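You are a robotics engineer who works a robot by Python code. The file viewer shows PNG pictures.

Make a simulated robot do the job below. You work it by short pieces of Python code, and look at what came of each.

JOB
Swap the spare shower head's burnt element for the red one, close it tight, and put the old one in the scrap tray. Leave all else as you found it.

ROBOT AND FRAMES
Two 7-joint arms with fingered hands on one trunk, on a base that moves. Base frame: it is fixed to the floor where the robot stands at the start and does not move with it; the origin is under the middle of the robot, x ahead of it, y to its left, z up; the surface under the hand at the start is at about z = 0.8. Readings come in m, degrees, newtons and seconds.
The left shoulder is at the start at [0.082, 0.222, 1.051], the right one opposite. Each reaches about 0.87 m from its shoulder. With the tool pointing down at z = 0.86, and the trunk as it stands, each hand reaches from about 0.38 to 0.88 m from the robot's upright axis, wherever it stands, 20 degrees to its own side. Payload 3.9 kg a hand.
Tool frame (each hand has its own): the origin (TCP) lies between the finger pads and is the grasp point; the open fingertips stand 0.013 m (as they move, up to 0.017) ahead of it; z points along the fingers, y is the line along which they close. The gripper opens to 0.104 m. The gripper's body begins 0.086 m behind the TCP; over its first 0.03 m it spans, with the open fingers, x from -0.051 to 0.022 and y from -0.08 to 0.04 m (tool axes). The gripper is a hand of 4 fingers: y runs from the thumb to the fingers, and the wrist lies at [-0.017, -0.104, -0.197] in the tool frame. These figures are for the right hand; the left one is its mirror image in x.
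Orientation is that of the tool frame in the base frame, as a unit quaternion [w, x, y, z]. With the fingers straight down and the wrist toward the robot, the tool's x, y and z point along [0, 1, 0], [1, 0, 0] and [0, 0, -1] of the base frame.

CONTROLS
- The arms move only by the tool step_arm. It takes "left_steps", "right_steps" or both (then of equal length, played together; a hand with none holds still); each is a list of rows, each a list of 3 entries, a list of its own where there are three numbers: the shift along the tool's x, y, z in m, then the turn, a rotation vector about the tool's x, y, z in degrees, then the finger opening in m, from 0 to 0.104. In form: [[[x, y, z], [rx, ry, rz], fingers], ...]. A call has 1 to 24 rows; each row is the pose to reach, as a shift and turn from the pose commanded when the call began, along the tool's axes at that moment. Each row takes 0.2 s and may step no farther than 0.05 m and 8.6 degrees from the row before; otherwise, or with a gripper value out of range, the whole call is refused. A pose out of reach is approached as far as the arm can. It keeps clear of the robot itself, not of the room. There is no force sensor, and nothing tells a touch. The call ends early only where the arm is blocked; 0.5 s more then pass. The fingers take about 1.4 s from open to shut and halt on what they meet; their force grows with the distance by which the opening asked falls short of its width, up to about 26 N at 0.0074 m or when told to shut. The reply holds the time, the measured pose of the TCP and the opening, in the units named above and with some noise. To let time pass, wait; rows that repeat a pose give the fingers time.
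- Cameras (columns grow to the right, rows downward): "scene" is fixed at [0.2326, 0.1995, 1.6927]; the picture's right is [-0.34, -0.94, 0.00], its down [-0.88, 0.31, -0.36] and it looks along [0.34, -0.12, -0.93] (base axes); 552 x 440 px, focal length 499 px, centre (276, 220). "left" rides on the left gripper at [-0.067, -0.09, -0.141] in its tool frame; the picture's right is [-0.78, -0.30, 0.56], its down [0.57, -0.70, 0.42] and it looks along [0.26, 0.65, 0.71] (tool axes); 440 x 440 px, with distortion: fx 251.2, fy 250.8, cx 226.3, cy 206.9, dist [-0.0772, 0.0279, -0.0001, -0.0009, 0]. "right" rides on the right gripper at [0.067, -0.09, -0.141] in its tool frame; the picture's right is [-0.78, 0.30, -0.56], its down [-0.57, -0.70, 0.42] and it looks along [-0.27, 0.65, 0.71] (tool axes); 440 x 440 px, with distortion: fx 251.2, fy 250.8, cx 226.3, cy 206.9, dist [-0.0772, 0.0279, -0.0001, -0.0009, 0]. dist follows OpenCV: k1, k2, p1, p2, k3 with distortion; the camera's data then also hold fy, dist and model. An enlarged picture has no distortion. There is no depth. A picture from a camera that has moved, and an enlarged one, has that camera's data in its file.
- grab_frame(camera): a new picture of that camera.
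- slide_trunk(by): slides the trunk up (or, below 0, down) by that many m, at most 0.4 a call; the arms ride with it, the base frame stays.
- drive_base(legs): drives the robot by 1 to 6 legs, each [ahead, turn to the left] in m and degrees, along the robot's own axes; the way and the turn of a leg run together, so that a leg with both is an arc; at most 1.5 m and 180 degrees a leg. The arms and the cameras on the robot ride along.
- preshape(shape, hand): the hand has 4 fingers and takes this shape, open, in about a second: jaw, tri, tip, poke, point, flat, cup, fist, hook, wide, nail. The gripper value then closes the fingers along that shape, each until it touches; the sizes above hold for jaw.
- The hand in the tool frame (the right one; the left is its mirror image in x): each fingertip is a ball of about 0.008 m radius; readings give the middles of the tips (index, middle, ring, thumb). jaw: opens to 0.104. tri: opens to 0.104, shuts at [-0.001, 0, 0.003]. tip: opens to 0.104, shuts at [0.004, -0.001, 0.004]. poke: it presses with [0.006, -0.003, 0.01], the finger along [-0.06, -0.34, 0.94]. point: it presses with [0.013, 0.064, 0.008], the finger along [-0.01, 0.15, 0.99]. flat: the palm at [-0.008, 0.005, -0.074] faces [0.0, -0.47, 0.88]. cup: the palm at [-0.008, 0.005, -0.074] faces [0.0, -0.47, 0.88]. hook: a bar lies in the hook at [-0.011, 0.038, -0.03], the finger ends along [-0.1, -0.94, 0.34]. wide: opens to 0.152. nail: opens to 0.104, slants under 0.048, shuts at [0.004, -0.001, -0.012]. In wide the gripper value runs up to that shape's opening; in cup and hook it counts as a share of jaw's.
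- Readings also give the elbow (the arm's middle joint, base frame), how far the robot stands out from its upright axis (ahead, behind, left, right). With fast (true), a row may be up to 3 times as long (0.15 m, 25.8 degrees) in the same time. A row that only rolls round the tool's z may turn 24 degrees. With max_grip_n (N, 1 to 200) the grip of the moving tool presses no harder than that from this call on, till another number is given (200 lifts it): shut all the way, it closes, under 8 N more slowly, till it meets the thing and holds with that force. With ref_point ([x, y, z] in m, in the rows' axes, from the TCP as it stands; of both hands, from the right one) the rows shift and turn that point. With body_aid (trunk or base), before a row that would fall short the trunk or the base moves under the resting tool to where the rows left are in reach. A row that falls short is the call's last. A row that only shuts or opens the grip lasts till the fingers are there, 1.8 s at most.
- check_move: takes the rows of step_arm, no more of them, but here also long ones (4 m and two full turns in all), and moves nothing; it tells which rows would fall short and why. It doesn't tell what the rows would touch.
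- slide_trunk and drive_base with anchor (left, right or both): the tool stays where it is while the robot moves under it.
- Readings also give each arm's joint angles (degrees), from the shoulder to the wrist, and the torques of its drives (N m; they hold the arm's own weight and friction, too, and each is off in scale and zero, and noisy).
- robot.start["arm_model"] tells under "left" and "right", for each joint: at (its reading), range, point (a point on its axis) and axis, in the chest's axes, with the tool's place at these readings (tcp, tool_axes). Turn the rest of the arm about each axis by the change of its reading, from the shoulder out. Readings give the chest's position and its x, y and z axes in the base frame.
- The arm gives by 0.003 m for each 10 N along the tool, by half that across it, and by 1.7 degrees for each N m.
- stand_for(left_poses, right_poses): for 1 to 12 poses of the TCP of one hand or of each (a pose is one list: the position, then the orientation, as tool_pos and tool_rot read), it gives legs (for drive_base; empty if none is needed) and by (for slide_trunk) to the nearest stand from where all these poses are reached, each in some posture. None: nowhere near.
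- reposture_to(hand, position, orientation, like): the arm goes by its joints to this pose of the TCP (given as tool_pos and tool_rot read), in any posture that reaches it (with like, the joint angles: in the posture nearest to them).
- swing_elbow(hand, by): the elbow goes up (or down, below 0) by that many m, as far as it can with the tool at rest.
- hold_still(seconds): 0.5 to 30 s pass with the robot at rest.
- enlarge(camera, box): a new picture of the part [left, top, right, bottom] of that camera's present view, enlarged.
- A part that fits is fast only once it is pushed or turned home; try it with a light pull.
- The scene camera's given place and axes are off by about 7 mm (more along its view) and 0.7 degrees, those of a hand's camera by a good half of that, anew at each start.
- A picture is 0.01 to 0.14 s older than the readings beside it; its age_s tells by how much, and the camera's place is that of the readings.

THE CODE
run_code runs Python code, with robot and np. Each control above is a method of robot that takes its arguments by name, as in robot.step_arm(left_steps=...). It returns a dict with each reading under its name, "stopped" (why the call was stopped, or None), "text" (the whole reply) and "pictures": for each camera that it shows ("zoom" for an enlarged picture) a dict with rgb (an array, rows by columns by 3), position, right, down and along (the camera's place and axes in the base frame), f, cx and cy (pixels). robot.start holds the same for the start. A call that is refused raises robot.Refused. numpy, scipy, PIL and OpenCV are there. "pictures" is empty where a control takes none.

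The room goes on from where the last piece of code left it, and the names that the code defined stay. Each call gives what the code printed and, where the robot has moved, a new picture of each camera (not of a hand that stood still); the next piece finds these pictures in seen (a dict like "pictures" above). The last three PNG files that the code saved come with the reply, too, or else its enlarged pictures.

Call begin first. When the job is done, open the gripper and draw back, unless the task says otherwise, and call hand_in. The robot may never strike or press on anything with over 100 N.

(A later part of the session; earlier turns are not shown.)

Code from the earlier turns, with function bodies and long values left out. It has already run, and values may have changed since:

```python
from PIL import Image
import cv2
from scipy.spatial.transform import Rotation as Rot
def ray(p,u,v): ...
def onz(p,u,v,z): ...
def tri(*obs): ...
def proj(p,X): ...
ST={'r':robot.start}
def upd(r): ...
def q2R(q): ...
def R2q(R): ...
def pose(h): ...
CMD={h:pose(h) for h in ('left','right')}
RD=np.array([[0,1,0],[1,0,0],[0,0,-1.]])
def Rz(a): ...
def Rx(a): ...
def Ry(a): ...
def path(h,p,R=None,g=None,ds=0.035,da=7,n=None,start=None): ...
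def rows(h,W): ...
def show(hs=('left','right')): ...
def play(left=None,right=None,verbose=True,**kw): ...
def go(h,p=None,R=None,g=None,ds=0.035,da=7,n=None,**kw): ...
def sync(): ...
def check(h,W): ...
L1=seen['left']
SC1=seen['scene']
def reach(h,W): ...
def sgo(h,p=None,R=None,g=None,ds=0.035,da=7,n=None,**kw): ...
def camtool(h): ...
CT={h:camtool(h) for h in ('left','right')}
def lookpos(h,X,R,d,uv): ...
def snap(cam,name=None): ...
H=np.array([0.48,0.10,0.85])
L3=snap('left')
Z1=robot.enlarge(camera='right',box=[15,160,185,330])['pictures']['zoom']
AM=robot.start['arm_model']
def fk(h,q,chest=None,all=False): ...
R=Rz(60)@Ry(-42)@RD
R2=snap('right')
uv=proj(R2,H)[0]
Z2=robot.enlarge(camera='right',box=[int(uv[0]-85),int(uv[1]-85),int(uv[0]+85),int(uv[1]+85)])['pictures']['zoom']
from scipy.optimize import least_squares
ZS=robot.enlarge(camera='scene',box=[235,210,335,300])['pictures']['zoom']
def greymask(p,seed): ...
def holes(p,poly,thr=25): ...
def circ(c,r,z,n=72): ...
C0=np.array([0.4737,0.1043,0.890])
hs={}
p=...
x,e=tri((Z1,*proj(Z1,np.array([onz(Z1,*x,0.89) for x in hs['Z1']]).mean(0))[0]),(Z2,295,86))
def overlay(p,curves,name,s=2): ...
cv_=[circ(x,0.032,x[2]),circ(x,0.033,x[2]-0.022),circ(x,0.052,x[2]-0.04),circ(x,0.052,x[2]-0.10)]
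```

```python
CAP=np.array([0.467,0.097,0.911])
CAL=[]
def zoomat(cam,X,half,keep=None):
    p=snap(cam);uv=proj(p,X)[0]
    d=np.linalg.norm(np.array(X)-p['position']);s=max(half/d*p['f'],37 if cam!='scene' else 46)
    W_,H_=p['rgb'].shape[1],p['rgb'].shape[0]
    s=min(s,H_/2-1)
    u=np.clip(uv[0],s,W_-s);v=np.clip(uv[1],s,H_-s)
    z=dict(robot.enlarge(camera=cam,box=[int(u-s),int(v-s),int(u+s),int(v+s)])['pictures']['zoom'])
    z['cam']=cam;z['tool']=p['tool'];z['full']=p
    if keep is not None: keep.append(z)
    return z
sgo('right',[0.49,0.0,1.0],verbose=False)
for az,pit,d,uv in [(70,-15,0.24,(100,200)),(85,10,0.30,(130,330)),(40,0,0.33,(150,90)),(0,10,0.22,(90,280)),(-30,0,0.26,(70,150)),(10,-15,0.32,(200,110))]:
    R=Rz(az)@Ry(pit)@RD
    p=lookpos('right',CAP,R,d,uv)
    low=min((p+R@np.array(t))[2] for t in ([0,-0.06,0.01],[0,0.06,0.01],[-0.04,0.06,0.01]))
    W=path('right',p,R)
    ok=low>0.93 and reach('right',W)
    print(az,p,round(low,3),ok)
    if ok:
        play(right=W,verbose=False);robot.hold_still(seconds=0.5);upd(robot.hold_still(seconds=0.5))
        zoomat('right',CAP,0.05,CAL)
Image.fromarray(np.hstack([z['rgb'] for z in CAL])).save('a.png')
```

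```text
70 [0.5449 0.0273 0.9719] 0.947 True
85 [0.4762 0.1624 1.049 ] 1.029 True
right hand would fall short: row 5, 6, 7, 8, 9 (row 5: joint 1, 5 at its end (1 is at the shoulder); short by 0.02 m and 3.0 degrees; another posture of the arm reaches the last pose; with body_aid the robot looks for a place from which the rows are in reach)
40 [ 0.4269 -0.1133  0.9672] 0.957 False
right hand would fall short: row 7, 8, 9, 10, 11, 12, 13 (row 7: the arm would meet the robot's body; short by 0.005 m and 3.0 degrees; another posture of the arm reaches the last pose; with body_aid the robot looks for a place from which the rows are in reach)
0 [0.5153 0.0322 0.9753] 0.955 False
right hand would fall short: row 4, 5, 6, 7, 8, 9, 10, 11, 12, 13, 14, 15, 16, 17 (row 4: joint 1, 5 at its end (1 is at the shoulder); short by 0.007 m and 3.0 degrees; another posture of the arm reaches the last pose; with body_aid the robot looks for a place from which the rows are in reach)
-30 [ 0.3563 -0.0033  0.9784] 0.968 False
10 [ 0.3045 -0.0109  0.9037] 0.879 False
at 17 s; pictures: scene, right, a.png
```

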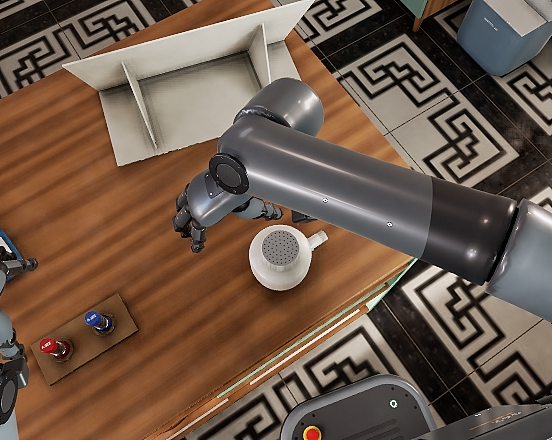

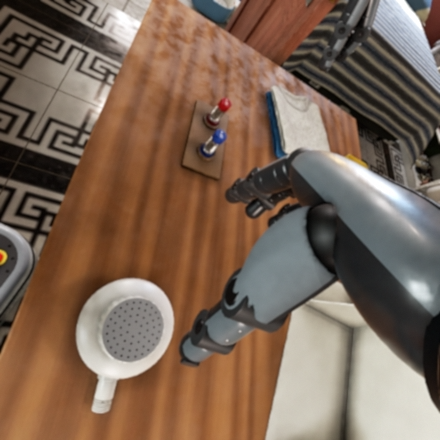

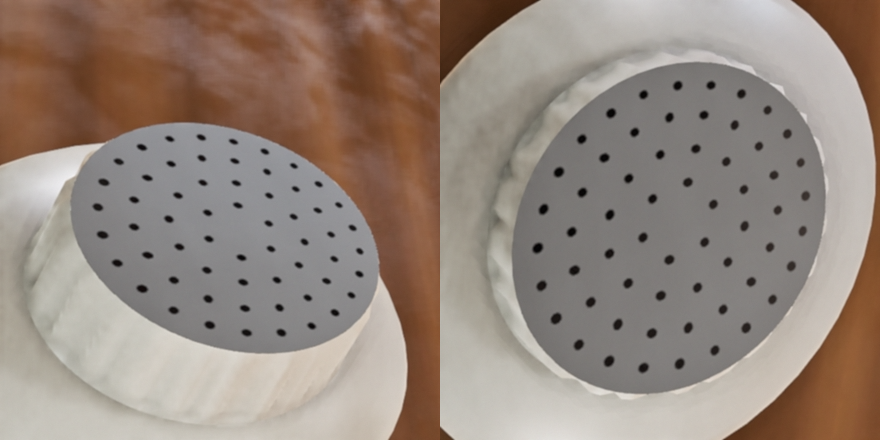

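```python
show()
print(ST['r']['text'])
def fkj(h,q,chest):
    m=AM[h];Rw=np.eye(3);t=np.zeros(3);P=[];A=[]
    for i in range(7):
        a=AX[h][i];pt=PT[h][i]
        P.append(Rw@pt+t);A.append(Rw@a)
        th=np.radians(q[i]-m['at'][i]);K=KK[h][i]
        Rj=np.eye(3)+np.sin(th)*K+(1-np.cos(th))*K@K
        t=Rw@(pt-Rj@pt)+t;Rw=Rw@Rj
    p=Rw@np.array(m['tcp'])+t;R=Rw@np.array(m['tool_axes']).T
    P=np.array(P);A=np.array(A)
    J=np.vstack([np.cross(A,p-P).T,A.T])
    return p+chest,R,J,P+chest
AX={h:[np.array(a)/np.linalg.norm(a) for a in AM[h]['axis']] for h in AM}
PT={h:[np.array(a) for a in AM[h]['point']] for h in AM}
KK={h:[np.array([[0,-a[2],a[1]],[a[2],0,-a[0]],[-a[1],a[0],0]]) for a in AX[h]] for h in AM}
LIM={h:np.array(AM[h]['range']) for h in AM}
def ik(h,p,R,q0,chest,it=60,center=0.05):
    q=np.array(q0,float);lo,hi=LIM[h].T
    for k in range(it):
        pp,RR,J,P=fkj(h,q,chest)
        e=np.r_[p-pp,0.3*Rot.from_matrix(R@RR.T).as_rotvec()];J=J.copy();J[3:]*=0.3
        Ji=J.T@np.linalg.inv(J@J.T+1e-4*np.eye(6))
        u=(q-(lo+hi)/2)/((hi-lo)/2)
        dq=Ji@e+((np.eye(7)-Ji@J)@(-center*u**5) if k<it-10 else 0)
        dq*=min(1,0.3/(np.abs(dq).max()+1e-9))
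        q=np.clip(q+np.degrees(dq),lo+1,hi-1)
    return q,np.linalg.norm(e),P
rng=np.random.default_rng(0)
def sols(h,p,R,chest,n=25):
    out=[]
    for i in range(n):
        q,e,P=ik(h,p,R,rng.uniform(*LIM[h].T),chest)
        if e<0.001 and not any(np.abs(q-o[0]).max()<25 for o in out): out.append((q,P))
    return out
G=np.array([0.467,0.097,0.904])
for cz in (1.046,1.2):
  ch=np.array([0,0,cz])
  for az in (-60,-30,0,30,60,90,120,150):
    for q,P in sols('right',G,Rz(az)@RD,ch,12):
        print(cz,az,q.round(0),'elbow',P[3].round(2),'margin',np.minimum(q-LIM['right'][:,0],LIM['right'][:,1]-q).min().round(0))
```

```text
left pos [0.4497 0.4508 1.0786] err mm [-0.3  0.8 -1.4] rot err [ 0.2 -0.1 -0.3] grip 0.1034 
   q [8.9, 78.1, 38.9, 114.5, 89.0, -102.0, 12.1] tau [6.84, 12.01, 6.65, 0.36, -0.7, 0.62, 0.09] elbow [0.1144, 0.5084, 1.0122]
right pos [0.4764 0.1624 1.0509] err mm [ 0.2 -0.   1.9] rot err [ 0.1  0.1 -0.1] grip 0.1037 
   q [158.6, 12.7, -134.9, 71.0, -158.5, -59.8, -49.7] tau [13.0, 11.56, -0.3, -7.98, -0.34, 0.36, 0.05] elbow [0.2017, -0.092, 1.319]
time_s: 17.5
left_tool_pos: [0.4497, 0.4508, 1.0786]
left_tool_rot: [-0.001, 0.768, 0.641, 0.002]
left_grip_width: 0.1034
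left_shape: jaw
left_fingertips: [[-0.012, 0.0587, 0.003], [0.0099, 0.0602, 0.0043], [0.0347, 0.06, -0.0009], [-0.0004, -0.0596, 0.0011]]
left_joint angles: [8.9, 78.1, 38.9, 114.5, 89.0, -102.0, 12.1]
left_joint torques: [6.84, 12.01, 6.65, 0.36, -0.7, 0.62, 0.09]
left_elbow: [0.1144, 0.5084, 1.0122]
right_tool_pos: [0.4764, 0.1624, 1.0509]
right_tool_rot: [-0.005, 0.044, 0.995, -0.086]
right_grip_width: 0.1037
right_shape: jaw
right_fingertips: [[0.0117, 0.0589, 0.0028], [-0.0105, 0.0595, 0.0046], [-0.0345, 0.0602, -0.0009], [-0.0002, -0.0604, 0.0013]]
right_joint angles: [158.6, 12.7, -134.9, 71.0, -158.5, -59.8, -49.7]
right_joint torques: [13.0, 11.56, -0.3, -7.98, -0.34, 0.36, 0.05]
right_elbow: [0.2017, -0.092, 1.319]
trunk travel left (down, up): [-0.5, 0.44]
robot x, y, heading: [0.0009, 0.0011, 0.1]
stands out: [0.537, 0.235, 0.576, 0.287]
chest position: [-0.0009, 0.0007, 1.0482]
chest axes: [[1.0, 0.0, -0.0002], [0.0, 1.0, -0.0003], [0.0002, 0.0003, 1.0]]
1.046 -60 [117.  17. -94.  76. -84. 103. -45.] elbow [ 0.35 -0.15  1.19] margin 12.0
1.046 -30 [ 152.   15. -128.   92.  -55.   58.  -73.] elbow [ 0.23 -0.1   1.31] margin 18.0
1.046 -30 [ 140.   23. -110.  113.  102.  -70.  135.] elbow [ 0.28 -0.15  1.29] margin 30.0
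1.046 -30 [120.  26. -95.  91. -92.  88. -64.] elbow [ 0.34 -0.19  1.22] margin 27.0
1.046 0 [  69.   23.  -61.  119.   39. -111.   91.] elbow [ 0.37 -0.25  0.97] margin 4.0
1.046 30 [110.  48. -95. 127.  64. -57.  85.] elbow [ 0.34 -0.31  1.19] margin 17.0
1.046 30 [  77.   37.  -55.  107. -121.   82. -129.] elbow [ 0.37 -0.31  1.04] margin 33.0
1.046 60 [  44.    5.  -18.  104. -141.  102.  171.] elbow [ 0.3  -0.21  0.86] margin 1.0
1.046 60 [ 77.  46. -64. 123.  69. -64.  36.] elbow [ 0.35 -0.34  1.05] margin 21.0
1.046 60 [ 104.   50.  -91.  102.  -79.   42. -167.] elbow [ 0.34 -0.33  1.17] margin 5.0
1.046 60 [  42.    3.  -33.  117.   36. -104.    9.] elbow [ 0.29 -0.2   0.85] margin 11.0
1.046 60 [ 134.   43. -129.  107.  -31.   16.  164.] elbow [ 0.29 -0.26  1.28] margin 8.0
1.046 90 [ 75.  40. -60.  91. -79.  66. 151.] elbow [ 0.36 -0.32  1.03] margin 21.0
1.046 90 [ 59.  28. -41. 112.  79. -83.  -8.] elbow [ 0.35 -0.29  0.94] margin 32.0
1.046 90 [ 116.   47. -114.   98.  -25.   35.  124.] elbow [ 0.33 -0.3   1.21] margin 33.0
1.046 120 [  60.   17.  -33.   98.   89. -100.  -39.] elbow [ 0.35 -0.24  0.93] margin 15.0
1.046 120 [ 94.  39. -87.  80. -42.  66. 107.] elbow [ 0.37 -0.29  1.11] margin 49.0
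1.046 120 [ 141.   19. -135.   81. -153.  -60. -100.] elbow [ 0.28 -0.14  1.28] margin 11.0
1.046 150 [ 135.   11. -133.   66. -160.  -81. -118.] elbow [ 0.3  -0.11  1.24] margin 4.0
1.046 150 [  79.   22.  -50.   82.  114. -100.  -70.] elbow [ 0.38 -0.23  1.03] margin 15.0
1.046 150 [ 98.  28. -91.  65. -36.  86.  78.] elbow [ 0.38 -0.23  1.12] margin 29.0
1.046 150 [ 75.  15. -46.  59. -79. 107.  90.] elbow [ 0.37 -0.2   1.  ] margin 8.0
1.2 -60 [ 109.    6. -108.   71.  -85.   89.  -38.] elbow [ 0.35 -0.11  1.28] margin 26.0
1.2 -60 [  91.   11.  -93.   94.   76. -106.  162.] elbow [ 0.37 -0.16  1.2 ] margin 9.0
1.2 -30 [  18.  -20.  -49.   89.  -38. -108.   73.] elbow [ 0.16 -0.1   0.95] margin 3.0
1.2 -30 [ 100.   16.  -96.   87. -112.   87.  -55.] elbow [ 0.38 -0.17  1.26] margin 28.0
1.2 -30 [  14.  -22.  -35.  104.  133.  106. -130.] elbow [ 0.15 -0.1   0.95] margin 1.0
1.2 0 [ 15. -12. -50. 102. -26. -96.  47.] elbow [ 0.15 -0.14  0.93] margin 11.0
1.2 0 [  73.   27.  -73.  102. -140.   88.  -91.] elbow [ 0.37 -0.26  1.15] margin 24.0
1.2 0 [ 124.   18. -125.  118.   58.  -51.  140.] elbow [ 0.34 -0.15  1.37] margin 22.0
1.2 0 [ 102.   25.  -99.   99. -119.   69.  -74.] elbow [ 0.37 -0.21  1.28] margin 45.0
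1.2 30 [  55.   31.  -58.  106. -142.   75. -133.] elbow [ 0.33 -0.31  1.08] margin 22.0
1.2 30 [ 147.   -1. -136.  103. -130.   11.  -37.] elbow [ 0.25 -0.04  1.41] margin 11.0
1.2 30 [  7. -16. -42. 108. -15. -87.  10.] elbow [ 0.12 -0.12  0.93] margin 7.0
1.2 30 [ 28.  12. -54. 113.   8. -87.  39.] elbow [ 0.23 -0.25  0.96] margin 28.0
1.2 30 [  93.   38. -107.  120.   36.  -54.   97.] elbow [ 0.37 -0.29  1.25] margin 24.0
1.2 30 [ 101.   34. -101.  103. -121.   47. -101.] elbow [ 0.37 -0.26  1.29] margin 41.0
1.2 60 [ 15.  -9. -35. 109.  13. -91. -15.] elbow [ 0.16 -0.15  0.93] margin 14.0
1.2 60 [ 142.    5. -140.  114.  145.   20.   14.] elbow [ 0.27 -0.07  1.41] margin 7.0
1.2 60 [  66.   40.  -70.   99. -113.   50. -166.] elbow [ 0.35 -0.33  1.14] margin 6.0
1.2 60 [ 43.  29. -59. 116.  41. -69.  21.] elbow [ 0.29 -0.32  1.02] margin 28.0
1.2 60 [ 105.   37. -113.   98.  -90.   19. -155.] elbow [ 0.36 -0.27  1.31] margin 17.0
1.2 60 [  30.   14.  -32.  101. -141.   79.  168.] elbow [ 0.25 -0.26  0.97] margin 4.0
1.2 90 [ 58.  34. -61.  87. -93.  59. 143.] elbow [ 0.34 -0.32  1.09] margin 29.0
1.2 90 [  32.    6.  -23.   88. -130.   89.  131.] elbow [ 0.25 -0.22  0.97] margin 26.0
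1.2 90 [ 36.  15. -42. 106.  56. -83. -24.] elbow [ 0.27 -0.26  0.98] margin 32.0
1.2 90 [ 103.   37. -122.   95.  -19.   20.  109.] elbow [ 0.37 -0.27  1.29] margin 25.0
1.2 90 [  93.   40. -107.   90.  -46.   28.  128.] elbow [ 0.37 -0.3   1.25] margin 40.0
1.2 120 [ 70.  32. -70.  95. 104. -64. -52.] elbow [ 0.36 -0.29  1.14] margin 49.0
1.2 120 [ 68.  29. -72.  73. -69.  67. 106.] elbow [ 0.36 -0.28  1.13] margin 48.0
1.2 120 [ 100.   30. -119.   80.  -15.   45.   82.] elbow [ 0.38 -0.24  1.27] margin 28.0
1.2 150 [ 76.  19. -80.  57. -59.  84.  75.] elbow [ 0.37 -0.22  1.15] margin 31.0
1.2 150 [  97.   20. -117.   63.  -19.   70.   61.] elbow [ 0.38 -0.2   1.24] margin 30.0
1.2 150 [ 78.  22. -73.  78. 117. -81. -84.] elbow [ 0.38 -0.23  1.16] margin 34.0
1.2 150 [ 121.   -0. -139.   61. -158.  -70. -126.] elbow [ 0.33 -0.08  1.31] margin 6.0
at 17 s; pictures: none, as the robot has not moved
```

```python
upd(robot.slide_trunk(by=0.15));sync();show()
ch=np.array(ST['r']['chest position']);print(ch)
pt=np.array([0.47,-0.02,1.10]);Rt=Rz(75)@RD
q,e,P=ik('right',pt,Rt,[50,35,-60,110,60,-70,0],ch);print(q,e,P[3])
r=upd(robot.reposture_to(hand='right',position=pt.tolist(),orientation=R2q(Rt),like=q.tolist()));sync();CMD['right']=(pt,Rt);show()
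print(r['text'])
```

```text
left pos [0.4492 0.4511 1.2274] err mm [0. 0. 0.] rot err [0. 0. 0.] grip 0.1034 
   q [8.8, 78.3, 38.9, 114.4, 89.1, -101.8, 12.1] tau [7.47, 12.8, 6.22, 0.12, -0.64, 0.54, 0.17] elbow [0.1138, 0.5056, 1.1596]
right pos [0.4763 0.1646 1.1982] err mm [0. 0. 0.] rot err [0. 0. 0.] grip 0.1037 
   q [158.8, 12.4, -135.3, 70.8, -157.9, -60.0, -50.0] tau [13.26, 11.46, -0.34, -8.22, -0.38, 0.23, 0.09] elbow [0.2022, -0.093, 1.4722]
[0.0012 0.0015 1.1962]
[ 58.4273  55.7862 -35.4035 126.3247  90.9646 -76.8421   2.3821] 1.7167417784860195e-16 [ 0.303  -0.4087  1.1563]
left pos [0.4477 0.4501 1.229 ] err mm [0. 0. 0.] rot err [0. 0. 0.] grip 0.1034 
   q [8.4, 77.9, 39.1, 114.8, 88.8, -101.7, 12.1] tau [7.35, 12.53, 6.42, 0.55, -0.69, 0.57, 0.14] elbow [0.1128, 0.5069, 1.1641]
right pos [ 0.4706 -0.0189  1.0994] err mm [ 0.6  1.1 -0.6] rot err [ 0.2 -0.   0.3] grip 0.1037 
   q [57.2, 54.6, -34.8, 126.1, 89.8, -77.5, 1.9] tau [15.52, 4.16, 8.53, -0.11, -0.67, 0.69, 0.06] elbow [0.3009, -0.4093, 1.1528]
time_s: 25.6
left_tool_pos: [0.4477, 0.4501, 1.229]
left_tool_rot: [-0.001, 0.768, 0.641, 0.002]
left_grip_width: 0.1034
left_shape: jaw
left_fingertips: [[-0.012, 0.0587, 0.003], [0.0099, 0.0602, 0.0043], [0.0347, 0.06, -0.0009], [-0.0004, -0.0596, 0.0011]]
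left_joint angles: [8.4, 77.9, 39.1, 114.8, 88.8, -101.7, 12.1]
left_joint torques: [7.35, 12.53, 6.42, 0.55, -0.69, 0.57, 0.14]
left_elbow: [0.1128, 0.5069, 1.1641]
right_tool_pos: [0.4706, -0.0189, 1.0994]
right_tool_rot: [0.0, 0.128, 0.992, 0.002]
right_grip_width: 0.1037
right_shape: jaw
right_fingertips: [[0.0117, 0.0589, 0.0028], [-0.0105, 0.0595, 0.0046], [-0.0345, 0.0602, -0.0009], [-0.0002, -0.0604, 0.0013]]
right_joint angles: [57.2, 54.6, -34.8, 126.1, 89.8, -77.5, 1.9]
right_joint torques: [15.52, 4.16, 8.53, -0.11, -0.67, 0.69, 0.06]
right_elbow: [0.3009, -0.4093, 1.1528]
trunk travel left (down, up): [-0.65, 0.29]
robot x, y, heading: [0.0009, 0.0011, 0.1]
stands out: [0.532, 0.235, 0.576, 0.483]
chest position: [0.0007, -0.0001, 1.2004]
chest axes: [[1.0, 0.0, -0.0002], [0.0, 1.0, 0.0], [0.0002, 0.0, 1.0]]
at 26 s; pictures: scene, right, left
```

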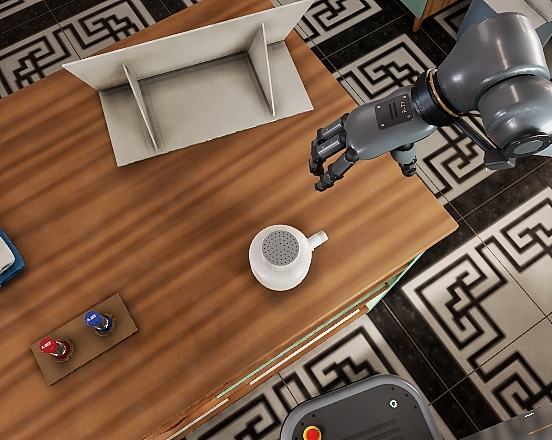

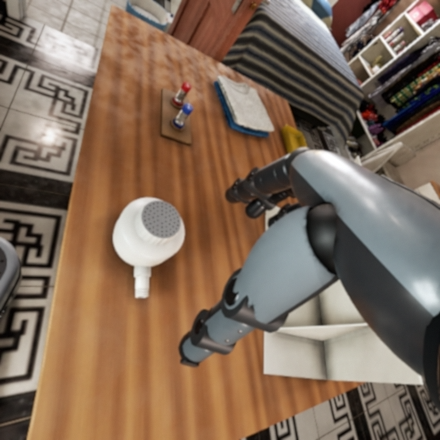

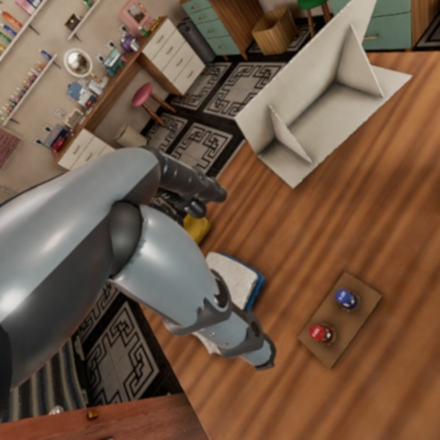

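```python
L4=snap('left');R4=snap('right')
zoomat('right',CAP,0.05,CAL)
def calviews(h,lst,X=CAP):
  for az,pit,d,uv in lst:
    R=Rz(az)@Ry(pit)@RD
    p=lookpos(h,X,R,d,uv)
    low=min((p+R@np.array(t))[2] for t in ([0,-0.06,0.01],[0,0.06,0.01],[-0.04,0.06,0.01],[0.04,0.06,0.01]))
    W=path(h,p,R)
    ok=low>0.935 and reach(h,W)
    print(az,p,round(low,3),ok)
    if ok:
        play(**{h:W},verbose=False);upd(robot.hold_still(seconds=0.7))
        zoomat(h,X,0.05,CAL)
calviews('right',[(120,0,0.24,(100,260)),(150,0,0.27,(130,330)),(100,15,0.30,(160,120)),(45,0,0.23,(110,280)),(20,5,0.24,(80,260))])
Image.fromarray(np.hstack([z['rgb'] for z in CAL[2:]])).save('a.png');show()
```

```text
120 [0.5178 0.1442 0.9976] 0.988 True
150 [0.4322 0.1284 1.0294] 1.019 True
100 [0.5903 0.0015 0.9987] 0.974 True
45 [0.5233 0.0796 0.9902] 0.98 True
20 [0.5229 0.032  0.9971] 0.982 True
left pos [0.4476 0.4503 1.2291] err mm [-0.1  0.2  0.1] rot err [0. 0. 0.] grip 0.1034 
   q [8.8, 78.4, 39.0, 114.4, 89.2, -101.9, 12.2] tau [6.88, 12.19, 6.77, 0.54, -0.75, 0.6, 0.16] elbow [0.1127, 0.5078, 1.1627]
right pos [0.5226 0.0308 0.996 ] err mm [-0.3 -1.2 -1.1] rot err [-0.2 -0.  -0. ] grip 0.1037 
   q [57.9, 36.8, -56.4, 118.2, 43.4, -89.4, 61.2] tau [16.17, 2.05, 8.86, 2.37, -1.24, 0.39, 0.03] elbow [0.3345, -0.3332, 1.1032]
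at 38 s; pictures: scene, right
```

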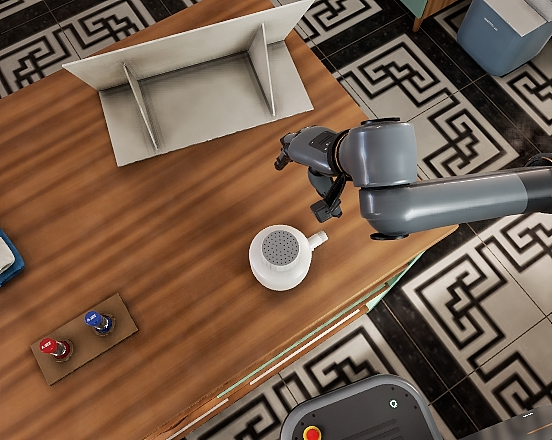

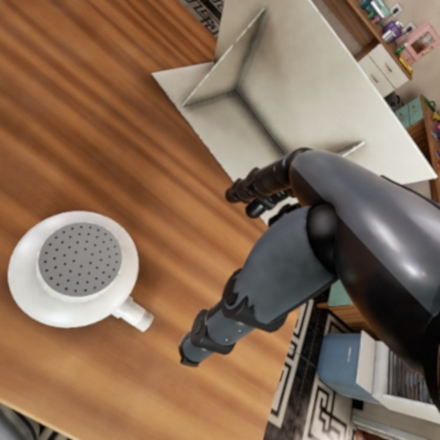

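```python
sgo('right',[0.48,-0.10,1.08],Rz(75)@RD)
def marg(h,q): return np.minimum(q-LIM[h][:,0],LIM[h][:,1]-q).min().round(0)
def Rside(az,pit):
    # left hand, index on top; z along azimuth az, pitched down
    R0=np.array([[0,0,1],[0,1,0],[-1,0,0.]])  # x=-Z,y=+Y,z=+X
    return Rz(az)@Ry(pit)@R0
print(Rside(-90,0))
for cz in (1.1,1.2):
  ch=np.array([0,0,cz])
  for az in (-45,-70,-95):
    for q,P in sols('left',np.array([0.467,0.097,0.856]),Rside(az,15),ch,10):
        print('hold',cz,az,q.round(0),'elbow',P[3].round(2),'wrist',P[5].round(2),marg('left',q))
ch=np.array([0,0,1.2])
for nm,X in (('head',[0.467,0.097,0.93]),('red',[0.447,0.503,0.90])):
  for az in (0,-40,-80):
    for q,P in sols('left',np.array(X),Rz(az)@RD,ch,10):
        print(nm,az,q.round(0),'elbow',P[3].round(2),marg('left',q))
```

```text
right pos [ 0.479  -0.1001  1.0792] err mm [-1.  -0.1 -0.8] rot err [ 0.2 -0.1  0.1] grip 0.1037 
   q [45.7, 63.4, -24.6, 126.8, 96.3, -78.0, -9.4] tau [14.34, 5.04, 8.15, -0.03, -0.68, 0.67, 0.09] elbow [0.2525, -0.4495, 1.1399]
[[ 0.  1.  0.]
 [ 0.  0. -1.]
 [-1.  0.  0.]]
hold 1.1 -45 [-23.  30. -36. 128. -56. -34. 150.] elbow [-0.03  0.35  0.86] wrist [0.26 0.16 0.89] 16.0
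hold 1.1 -45 [-42. -12. -32. 134. -15. -22.  70.] elbow [-0.09  0.13  0.87] wrist [0.26 0.16 0.89] 10.0
hold 1.1 -70 [-22.  39. -26. 133.   7. -17.  97.] elbow [-0.01  0.39  0.88] wrist [0.3  0.24 0.89] 11.0
hold 1.1 -70 [  69.   82. -120.  123.  -71.  -47. -131.] elbow [0.22 0.48 1.13] wrist [0.3  0.24 0.89] 21.0
hold 1.1 -70 [-27.   6. -14. 138.  39. -41.  45.] elbow [-0.04  0.24  0.83] wrist [0.3  0.24 0.89] 6.0
hold 1.1 -70 [ 37.  87. -71. 141. 141.  37.  12.] elbow [0.17 0.5  1.09] wrist [0.3  0.24 0.89] 3.0
hold 1.1 -70 [ -17.   49.  -15.  122. -115.    9. -125.] elbow [0.02 0.44 0.91] wrist [0.3  0.24 0.89] 22.0
hold 1.1 -95 [  83.   80. -121.  109. -117.  -37.  -82.] elbow [0.24 0.46 1.16] wrist [0.38 0.3  0.89] 26.0
hold 1.1 -95 [ 57.  87. -98. 130.  78.  25.  68.] elbow [0.19 0.49 1.12] wrist [0.38 0.3  0.89] 14.0
hold 1.1 -95 [-11.   3.   5. 127.  71. -72.  25.] elbow [0.04 0.24 0.81] wrist [0.38 0.3  0.89] 17.0
hold 1.2 -45 [  59.   56. -110.  128.  145.   86.   21.] elbow [0.29 0.41 1.13] wrist [0.26 0.16 0.89] 16.0
hold 1.2 -45 [-28.  24. -21. 126. 145.  21. -51.] elbow [-0.05  0.32  0.95] wrist [0.26 0.16 0.89] 18.0
hold 1.2 -45 [-39.  -9. -21. 109. -62.   3. 126.] elbow [-0.08  0.16  0.96] wrist [0.26 0.16 0.89] 14.0
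hold 1.2 -45 [  61.   54. -127.  114.  -44.  -86. -140.] elbow [0.29 0.41 1.13] wrist [0.26 0.16 0.89] 20.0
hold 1.2 -70 [-21.  34. -30. 114.  -8.  -0. 106.] elbow [-0.01  0.37  0.96] wrist [0.3  0.24 0.89] 30.0
hold 1.2 -70 [  -8.   54.  -31.  108. -135.   -7. -103.] elbow [0.06 0.45 1.02] wrist [0.3  0.24 0.89] 29.0
hold 1.2 -70 [-22.  31. -28. 120.  24.  -7.  73.] elbow [-0.02  0.36  0.96] wrist [0.3  0.24 0.89] 24.0
hold 1.2 -70 [   2.   63.  -48.  106. -105.  -20. -126.] elbow [0.1  0.47 1.05] wrist [0.3  0.24 0.89] 38.0
hold 1.2 -95 [-12.   2.   5. 113.  75. -68.   8.] elbow [0.03 0.23 0.91] wrist [0.38 0.3  0.89] 25.0
hold 1.2 -95 [  63.   71. -117.  115.   81.   40.   64.] elbow [0.25 0.46 1.18] wrist [0.38 0.3  0.89] 29.0
hold 1.2 -95 [  42.   72.  -82.   97. -142.  -31.  -73.] elbow [0.21 0.47 1.14] wrist [0.38 0.3  0.89] 22.0
hold 1.2 -95 [ -7.  46. -20. 113. 111. -30.   6.] elbow [0.07 0.42 0.99] wrist [0.38 0.3  0.89] 31.0
head 0 [  76.   69.  -80.  126. -130.   70.  -96.] elbow [0.29 0.43 1.24] 18.0
head 0 [ 52.  66. -74. 140.  28. -81.  91.] elbow [0.26 0.45 1.15] 4.0
head 0 [ -2. -13. -28. 127. -27. -94.  13.] elbow [0.09 0.14 0.92] 10.0
head -40 [  5.   5. -19. 132.  18. -98. -10.] elbow [0.13 0.24 0.92] 12.0
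head -40 [  11.   29.   -8.  121. -136.   86.  170.] elbow [0.16 0.36 0.96] 2.0
head -40 [ 39.  72. -57. 138.  46. -55.  40.] elbow [0.21 0.47 1.14] 6.0
head -40 [ 133.   52. -144.  121. -132.    8.  -94.] elbow [0.28 0.31 1.42] 3.0
head -80 [ 34.  60. -38. 105. -88.  65. 136.] elbow [0.23 0.45 1.09] 36.0
head -80 [ 61.  76. -70. 128.  96. -44. -22.] elbow [0.24 0.47 1.21] 16.0
head -80 [ 18.  30. -17. 124.  64. -94. -30.] elbow [0.19 0.35 0.97] 20.0
red 0 [  93.    9.  121.  102.  -50.  -81. -101.] elbow [0.38 0.2  1.22] 26.0
red 0 [  4.  15.  37. 116.  29. -94. -24.] elbow [0.12 0.31 0.93] 21.0
red 0 [ 64.  -6.  92. 107. -25. -98. -78.] elbow [0.34 0.18 1.07] 17.0
red 0 [ 44. 117. -90. 105. -35.  10. 137.] elbow [0.07 0.49 1.31] 30.0
red 0 [107.  21. 145. 119. 128.  69.  48.] elbow [0.37 0.23 1.3 ] 2.0
red 0 [-28. 135. -17. 115. 140.   3. -12.] elbow [0.15 0.44 1.38] 12.0
red 0 [-16.  43.  24. 118.  50. -73.  -2.] elbow [0.02 0.43 1.  ] 26.0
red -40 [  99.   29.  135.   82.  -77.  -87. -131.] elbow [0.37 0.29 1.27] 12.0
red -40 [ 89.  18. 130. 103. 116. 100.  32.] elbow [0.38 0.25 1.21] 15.0
red -40 [  74.   11.  104.   86.  -41. -111. -118.] elbow [0.37 0.24 1.13] 4.0
red -40 [   7.   31.   47.   83. -126.  104.  107.] elbow [0.13 0.39 0.97] 11.0
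red -80 [  81.   22.  116.   64.  -69. -112. -150.] elbow [0.37 0.28 1.18] 3.0
red -80 [  74.   97. -101.   81.  151.  -69. -105.] elbow [0.16 0.49 1.27] 13.0
red -80 [ 24.  92. -53.  67. -36.  76.  65.] elbow [0.13 0.51 1.2 ] 39.0
at 40 s; pictures: scene, right
```

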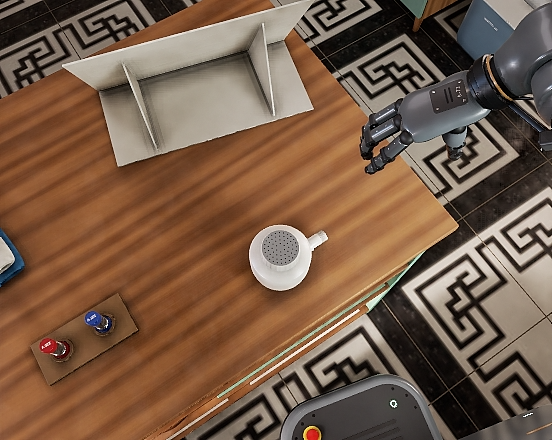

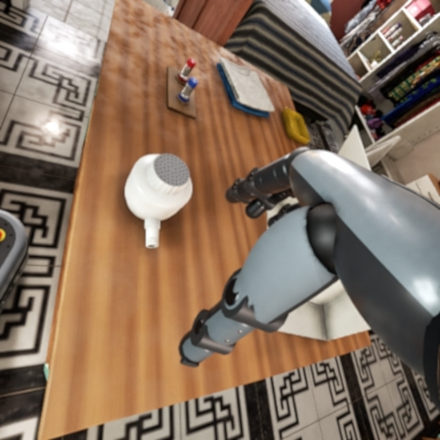

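```python
sgo('left',[0.47,0.35,1.08],Rz(-40)@RD)
calviews('left',[(-60,0,0.33,(310,200)),(-100,0,0.25,(350,260)),(-125,0,0.27,(320,330)),(-85,15,0.30,(290,120)),(-50,0,0.23,(340,280)),(-70,-20,0.24,(350,200))])
Image.fromarray(np.hstack([z['rgb'] for z in CAL if z['cam']=='left'])).save('a.png');show()
```

```text
left pos [0.471  0.35   1.0817] err mm [1.  0.  1.7] rot err [-0.2  0.2  0.1] grip 0.1034 
   q [4.2, 64.5, 23.6, 125.2, 88.9, -89.9, -8.3] tau [7.43, 9.44, 7.71, 1.6, -0.52, 0.53, 0.16] elbow [0.1131, 0.4868, 1.084]
-60 [0.485  0.2081 1.0495] 1.04 True
-100 [0.5309 0.0727 1.0092] 0.999 True
-125 [0.4479 0.0538 1.0315] 1.022 True
-85 [0.5606 0.2207 0.9996] 0.974 True
-50 [0.5247 0.1087 0.9924] 0.982 True
-70 [0.5427 0.1717 0.9702] 0.94 True
left pos [0.543  0.1719 0.9716] err mm [0.3 0.2 1.4] rot err [-0.3 -0.1  0.2] grip 0.1034 
   q [17.8, 53.0, -9.5, 113.5, 95.6, -65.5, -39.0] tau [11.25, 7.52, 7.46, 4.24, -0.18, 0.63, 0.19] elbow [0.1786, 0.4402, 1.0397]
right pos [ 0.479  -0.0991  1.0794] err mm [-1.   0.9 -0.6] rot err [ 0.2 -0.1  0.1] grip 0.1037 
   q [45.6, 63.4, -24.7, 126.8, 96.1, -77.9, -9.4] tau [13.95, 5.48, 8.4, 0.22, -0.58, 0.76, 0.05] elbow [0.251, -0.452, 1.1403]
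at 56 s; pictures: scene, left
```

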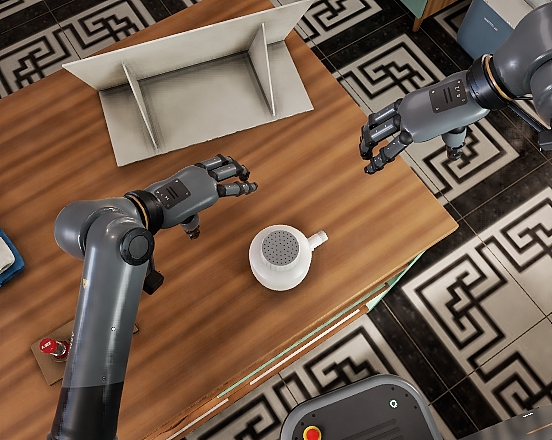

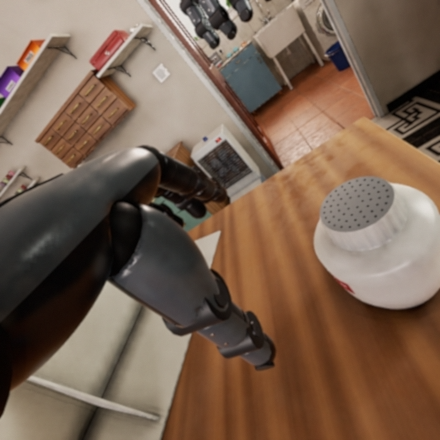

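```python
ZS['cam']='scene';Z1=dict(Z1);Z1['cam']='right'
def capholes(z,X=CAP):
    g=cv2.cvtColor(z['rgb'],cv2.COLOR_RGB2GRAY).astype(np.float32)
    g=cv2.GaussianBlur(g,(0,0),0.8)
    bh=cv2.morphologyEx(g,cv2.MORPH_BLACKHAT,cv2.getStructuringElement(cv2.MORPH_ELLIPSE,(17,17)))
    m=np.zeros(g.shape,np.uint8);cv2.fillPoly(m,[np.int32(proj(z,circ(X,0.045,X[2])))],1)
    n,lab,st,ce=cv2.connectedComponentsWithStats(((bh>28)&(m>0)).astype(np.uint8))
    out=[]
    for i in range(1,n):
        if 5<=st[i,4]<200 and max(st[i,2],st[i,3])<18:
            ys,xs=np.nonzero(lab==i);w=bh[ys,xs]-20;out.append([(xs*w).sum()/w.sum(),(ys*w).sum()/w.sum(),w.max()])
    out=np.array(out);out=out[np.argsort(-out[:,2])][:60]
    return out[:,:2]
ALL=[Z1]+CAL+[ZS]
for z in ALL:
    z['h']=capholes(z);P=np.array([onz(z,*x,0.911) for x in z['h']]);c=P.mean(0);z['c']=c
    rr=np.sort(np.linalg.norm(P-c,axis=1));print(z['cam'],len(P),c,rr[[0,5,6,17,18,35,36,-1]] if len(P)>36 else '')
z=CAL[1];P=np.array([onz(z,*x,0.911) for x in z['h']]);P-=P.mean(0)
r_=np.linalg.norm(P,axis=1);a_=np.degrees(np.arctan2(P[:,1],P[:,0]))
o=np.argsort(r_)
for s in (o[:6],o[6:18],o[18:36],o[36:]): print(r_[s].mean(),np.sort(a_[s]).round(0))
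```

```text
right 60 [0.4679 0.0969 0.911 ] [0.0073 0.0073 0.0139 0.0139 0.0206 0.0207 0.0267 0.0268]
right 60 [0.4695 0.0962 0.911 ] [0.0072 0.0072 0.0137 0.0138 0.0203 0.0204 0.0263 0.0265]
right 60 [0.4696 0.0969 0.911 ] [0.0065 0.0081 0.0131 0.0146 0.0198 0.0213 0.0258 0.0425]
right 60 [0.4694 0.0982 0.911 ] [0.0072 0.0073 0.0138 0.0138 0.0204 0.0205 0.0265 0.0266]
right 60 [0.4699 0.0975 0.911 ] [0.0072 0.0073 0.0138 0.0139 0.0204 0.0205 0.0265 0.0266]
right 60 [0.4694 0.1013 0.911 ] [0.0073 0.0073 0.0139 0.0139 0.0205 0.0206 0.0266 0.0267]
right 60 [0.4669 0.0976 0.911 ] [0.0072 0.0073 0.0138 0.0138 0.0204 0.0205 0.0265 0.0266]
right 60 [0.4676 0.0963 0.911 ] [0.0072 0.0073 0.0138 0.0139 0.0204 0.0205 0.0265 0.0266]
right 60 [0.468  0.0965 0.911 ] [0.007  0.0075 0.0136 0.0141 0.0202 0.0208 0.0263 0.0432]
left 60 [0.4665 0.0992 0.911 ] [0.0073 0.0073 0.0139 0.014  0.0206 0.0207 0.0267 0.0268]
left 60 [0.4685 0.0984 0.911 ] [0.0064 0.0084 0.0131 0.0151 0.0198 0.0219 0.026  0.0385]
left 60 [0.4688 0.1009 0.911 ] [0.0073 0.0074 0.014  0.014  0.0207 0.0207 0.0268 0.0269]
left 60 [0.4655 0.0966 0.911 ] [0.0074 0.0074 0.014  0.0141 0.0207 0.0208 0.0269 0.027 ]
left 60 [0.4639 0.101  0.911 ] [0.0073 0.0074 0.014  0.014  0.0207 0.0208 0.0268 0.0269]
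left 60 [0.4658 0.0982 0.911 ] [0.0073 0.0074 0.014  0.0141 0.0207 0.0209 0.0268 0.027 ]
scene 60 [0.469  0.1074 0.911 ] [0.0072 0.0072 0.0137 0.0137 0.0202 0.0203 0.0263 0.0264]
0.00729713600554817 [-141.  -75.  -10.   48.  103.  159.]
0.013885479905308461 [-169. -139. -107.  -76.  -44.  -13.   17.   46.   75.  104.  132.  161.]
0.02055385353772725 [-178. -158. -138. -117.  -96.  -76.  -55.  -34.  -14.    6.   26.   46.   65.   85.  104.  123.  142.  162.]
0.027286297086658615 [-168. -153. -137. -122. -107.  -91.  -76.  -60.  -48.  -45.  -30.  -15.    1.   16.   45.   60.   74.   89.  104.  118.  133.  148.  162.  177.]
at 56 s; pictures: none, as the robot has not moved
```

```python
def pattern(c,par):
    out=[]
    for k,n in enumerate((6,12,18,24)):
        a=np.radians(par[4+k]+np.arange(n)*360/n);out.append(np.stack([c[0]+par[k]*np.cos(a),c[1]+par[k]*np.sin(a),np.full(n,c[2])],1))
    return np.vstack(out)
par0=np.array([0.0073,0.0139,0.0205,0.0266,44,44,44,44.])
for z in ALL:
    P=np.array([onz(z,*x,0.911) for x in z['h']]);c=P.mean(0)
    k=np.linalg.norm(P-c,axis=1)<0.03
    if k.sum()<60:
        o=np.argsort(np.linalg.norm(P-c,axis=1));c=P[o[:6]].mean(0)
    M=pattern(c,par0);D=np.linalg.norm(P[:,None]-M[None],axis=2)
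    ok=D.min(1)<0.0015;z['idx']=D.argmin(1)[ok];z['uv']=z['h'][ok]
print([len(z['idx']) for z in ALL])
def corr(p,d):
    q=dict(p);A=np.stack([p['right'],p['down'],p['along']],1)
    A2=A@Rot.from_rotvec(d[3:]).as_matrix()
    q['position']=np.array(p['position'])+A@d[:3];q['right'],q['down'],q['along']=A2.T
    return q
ci={'left':0,'right':1,'scene':2}
nv=len(ALL)
def res(x):
    M=pattern(x[:3],x[3:11]);out=[]
    for i,z in enumerate(ALL):
        d=x[11+6*ci[z['cam']]:17+6*ci[z['cam']]];e=x[29+6*i:35+6*i]
        out.append(((proj(corr(z,d+e),M[z['idx']])-z['uv'])/0.4).ravel())
        out.append(e/np.array([.0004]*3+[.0012]*3)*(10 if z['cam']=='scene' else 1))
    out.append(x[11:23]/np.array(([.004]*3+[.007]*3)*2));out.append(x[23:29]/np.array([.007,.007,.012]+[.012]*3))
    return np.concatenate(out)
x0=np.r_[CAP,par0,np.zeros(18+6*nv)]
s=least_squares(res,x0,x_scale='jac');x=s.x
sd=np.sqrt(np.diag(np.linalg.inv(s.jac.T@s.jac)))
print('cap',x[:3],sd[:3],x[3:11],'rms',np.sqrt(np.mean(s.fun**2)))
DC={}
for k,i in ci.items():
    DC[k]=x[11+6*i:17+6*i];print(k,DC[k][:3]*1000,np.degrees(DC[k][3:]),sd[11+6*i:14+6*i]*1000)
print((x[29:].reshape(-1,6)*[1000,1000,1000,57,57,57]).round(2))
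CAP=x[:3].copy();PAR=x[3:11].copy()
```

```text
[60, 60, 59, 60, 60, 60, 60, 60, 59, 60, 59, 60, 60, 60, 60, 60]
cap [0.4673 0.0982 0.9125] [0.0002 0.0002 0.0008] [ 0.0072  0.0137  0.0203  0.0263 43.5896 43.588  43.5877 43.5876] rms 0.3684084327232537
left [ 0.2058 -0.5319  5.037 ] [0.1598 0.0357 0.1562] [0.5179 0.4749 0.6028]
right [-1.1989 -1.5658  0.8151] [-0.1134  0.0229  0.3774] [0.4784 0.4195 0.597 ]
scene [ 7.196  -0.0978 -2.2702] [0.1302 0.1485 0.0464] [3.4143 3.4292 1.4757]
[[-0.26  0.08  0.46 -0.04  0.    0.  ]
 [-0.28 -0.92 -0.85  0.07 -0.02  0.06]
 [-0.    0.7   0.42 -0.03  0.   -0.05]
 [-0.24  0.04 -0.12 -0.01 -0.03 -0.  ]
 [ 0.35 -0.61  0.47  0.06  0.05  0.03]
 [-0.68 -0.02  0.04  0.03 -0.09 -0.01]
 [ 0.77  0.23 -0.12 -0.04  0.07  0.07]
 [ 0.47 -0.05  0.06  0.03  0.04 -0.06]
 [-0.12  0.55 -0.35 -0.07 -0.02 -0.03]
 [-0.04 -0.27 -0.3   0.04 -0.    0.02]
 [ 1.28  0.17  0.12 -0.05  0.12 -0.06]
 [-0.23  0.18 -0.06 -0.04 -0.03 -0.  ]
 [-0.27  0.47  0.01 -0.08 -0.02 -0.04]
 [-0.7  -0.83  0.4   0.11 -0.07  0.03]
 [-0.02  0.27 -0.12  0.02  0.    0.06]
 [ 0.   -0.   -0.    0.    0.    0.  ]]
at 56 s; pictures: none, as the robot has not moved
```

```python
def snap(cam):
    r=robot.grab_frame(camera=cam);p=corr(r['pictures'][cam],DC[cam]);p['cam']=cam
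    p['tool']=pose(cam) if cam!='scene' else None
    return p
def zoomat(cam,X,half,keep=None):
    p=snap(cam);uv=proj(p,X)[0]
    d=np.linalg.norm(np.array(X)-p['position']);s=max(half/d*p['f'],37 if cam!='scene' else 40)
    W_,H_=p['rgb'].shape[1],p['rgb'].shape[0]
    s=min(s,H_/2-1)
    u=np.clip(uv[0],s,W_-s);v=np.clip(uv[1],s,H_-s)
    z=corr(robot.enlarge(camera=cam,box=[int(u-s),int(v-s),int(u+s),int(v+s)])['pictures']['zoom'],DC[cam])
    z['cam']=cam;z['tool']=p['tool'];z['full']=p
    if keep is not None: keep.append(z)
    return z
def save(zs,name,s=1):
    ims=[z['rgb'] if isinstance(z,dict) else z for z in zs]
    hh=max(i.shape[0] for i in ims)
    ims=[np.pad(i,((0,hh-i.shape[0]),(0,0),(0,0))) for i in ims]
    im=np.hstack(ims)
    if s!=1: im=cv2.resize(im,None,fx=s,fy=s,interpolation=cv2.INTER_CUBIC)
    Image.fromarray(im).save(name)
ZL=zoomat('left',[0.5,0.1,0.85],0.07)
print(tri((corr(SC1,DC['scene']),47,345),(corr(L1,DC['left']),379,300),(corr(L3,DC['left']),285,326),(corr(R4,DC['right']),185,87)))
RED=np.array([0.447,0.505,0.875])
sgo('left',[0.5,0.25,1.03],Rz(-50)@RD,verbose=False)
EV=[]
for az,pit,d,uv in [(-30,0,0.24,(340,260)),(20,-30,0.24,(340,230))]:
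    R=Rz(az)@Ry(pit)@RD;p=lookpos('left',RED,R,d,uv);print(p,p+R@[0,-.06,.01])
    sgo('left',p,R,verbose=False);upd(robot.hold_still(seconds=0.7))
    zoomat('left',RED-[0,0,0.03],0.065,EV)
save([ZL],'a.png');save(EV,'b.png',2)
```

```text
(array([0.4508, 0.5043, 0.8678]), [0.0018, 0.0001, 0.0012, 0.0028])
[0.488  0.5513 0.9624] [0.436  0.5813 0.9524]
[0.378  0.5601 0.9405] [0.3339 0.544  0.9018]
at 63 s; pictures: scene, left, a.png, b.png
```

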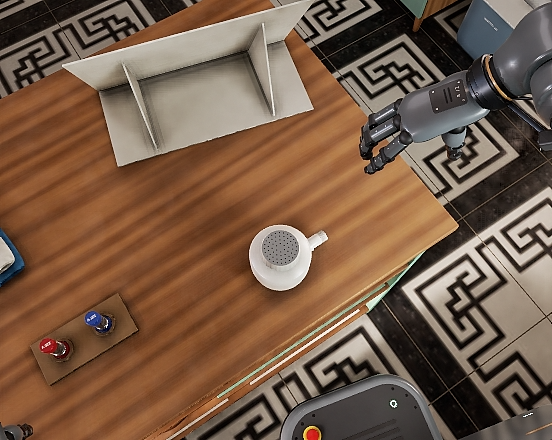

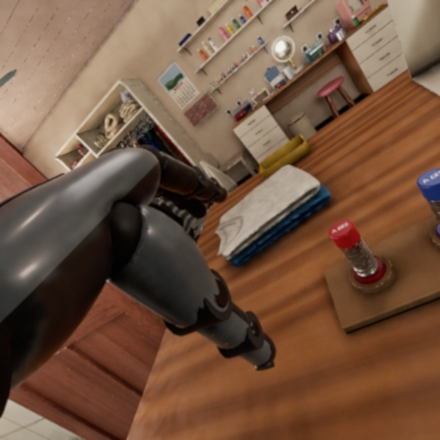

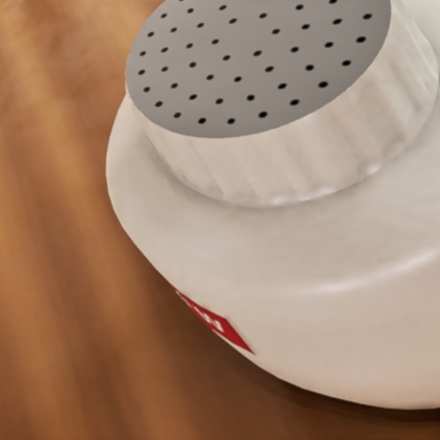

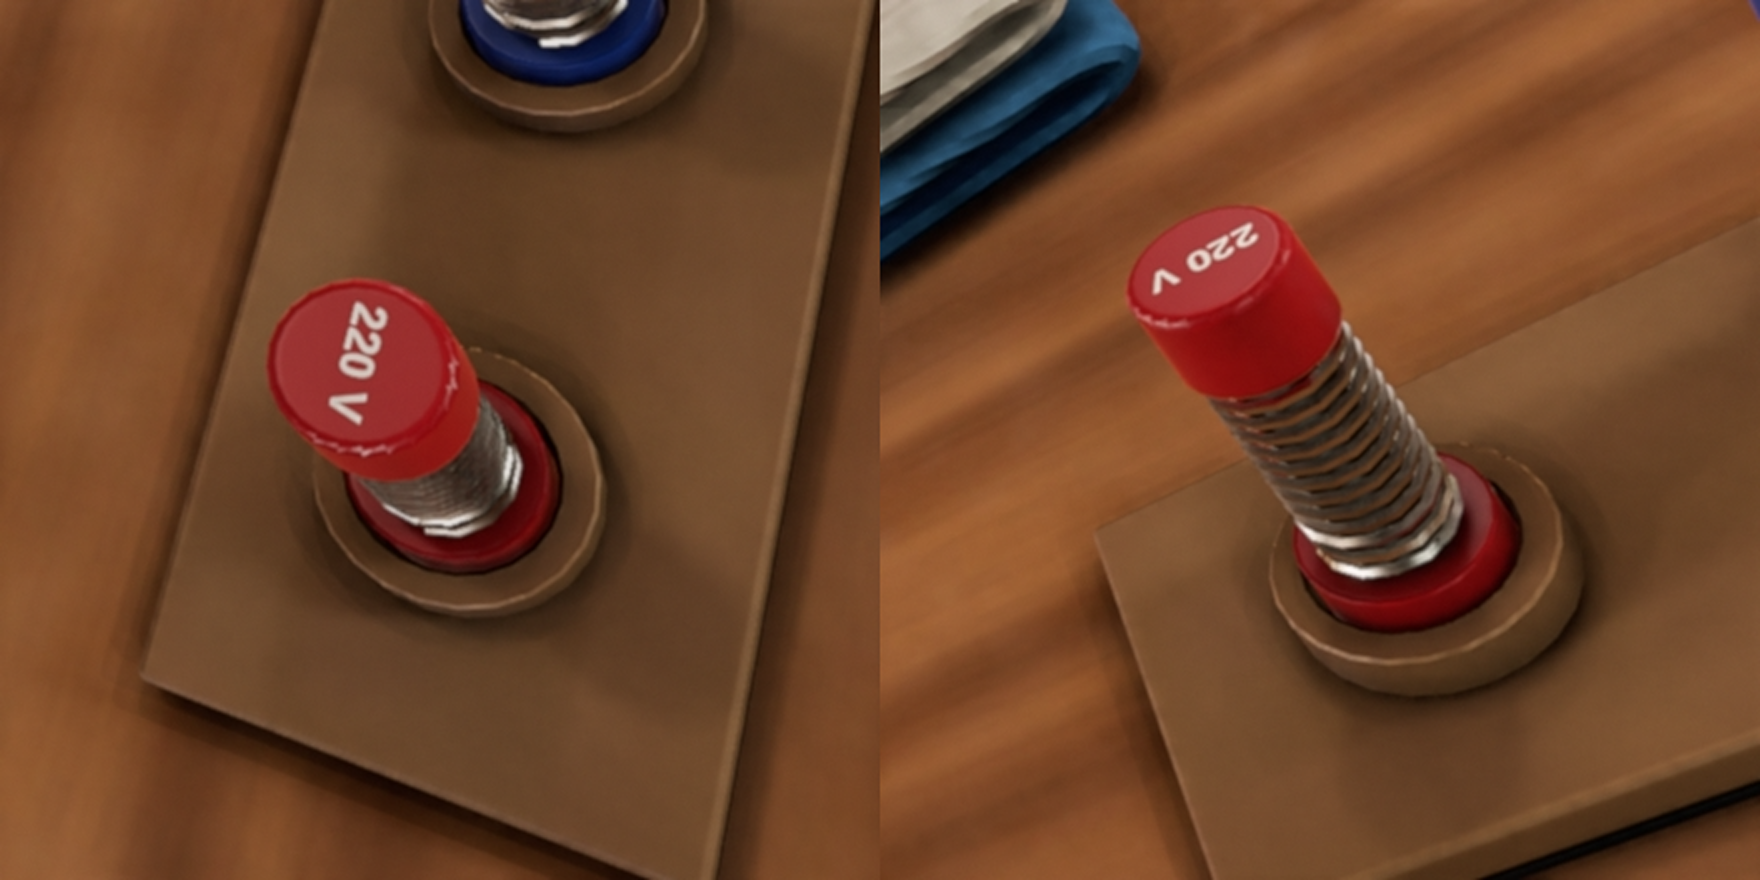

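```python
def h2(u,v): return ((u+0.5)/2-0.5,(v+0.5)/2-0.5)
x,e=tri((EV[0],*h2(358,364)),(EV[1],*h2(1207-880,264)));print('top',x,e);RED=x.copy()
print('V tip',tri((EV[0],*h2(330,407)),(EV[1],*h2(1155-880,270))))
print('board corner',tri((EV[0],*h2(142,677)),(EV[1],*h2(1096-880,532))))
cv_=[circ(x,0.012,x[2]-0.001),circ(x,0.012,x[2]-0.015),circ(x,0.016,x[2]-0.054),circ(x,0.022,x[2]-0.057),circ(x,0.022,x[2]-0.064)]
save([overlay(z,cv_,'t.png') for z in EV],'b.png')
Z1c=corr(Z1,DC['right']);Z2c=corr(Z2,DC['right'])
cv_=[circ(CAP,0.032,CAP[2]),circ(CAP,0.034,CAP[2]-0.022),circ(CAP,0.054,CAP[2]-0.032),circ(CAP,0.055,CAP[2]-0.045),circ(CAP,0.052,CAP[2]-0.09),circ(CAP,0.045,0.80)]
save([overlay(z,cv_,'t.png') for z in (Z1c,Z2c)],'a.png')
import os;os.remove('t.png')
```

```text
top [0.4506 0.5047 0.8752] [0.0009, 0.0009]
V tip (array([0.4506, 0.5112, 0.8771]), [0.0012, 0.0012])
board corner (array([0.4778, 0.5568, 0.8079]), [0.0011, 0.0011])
at 63 s; pictures: b.png, a.png
```

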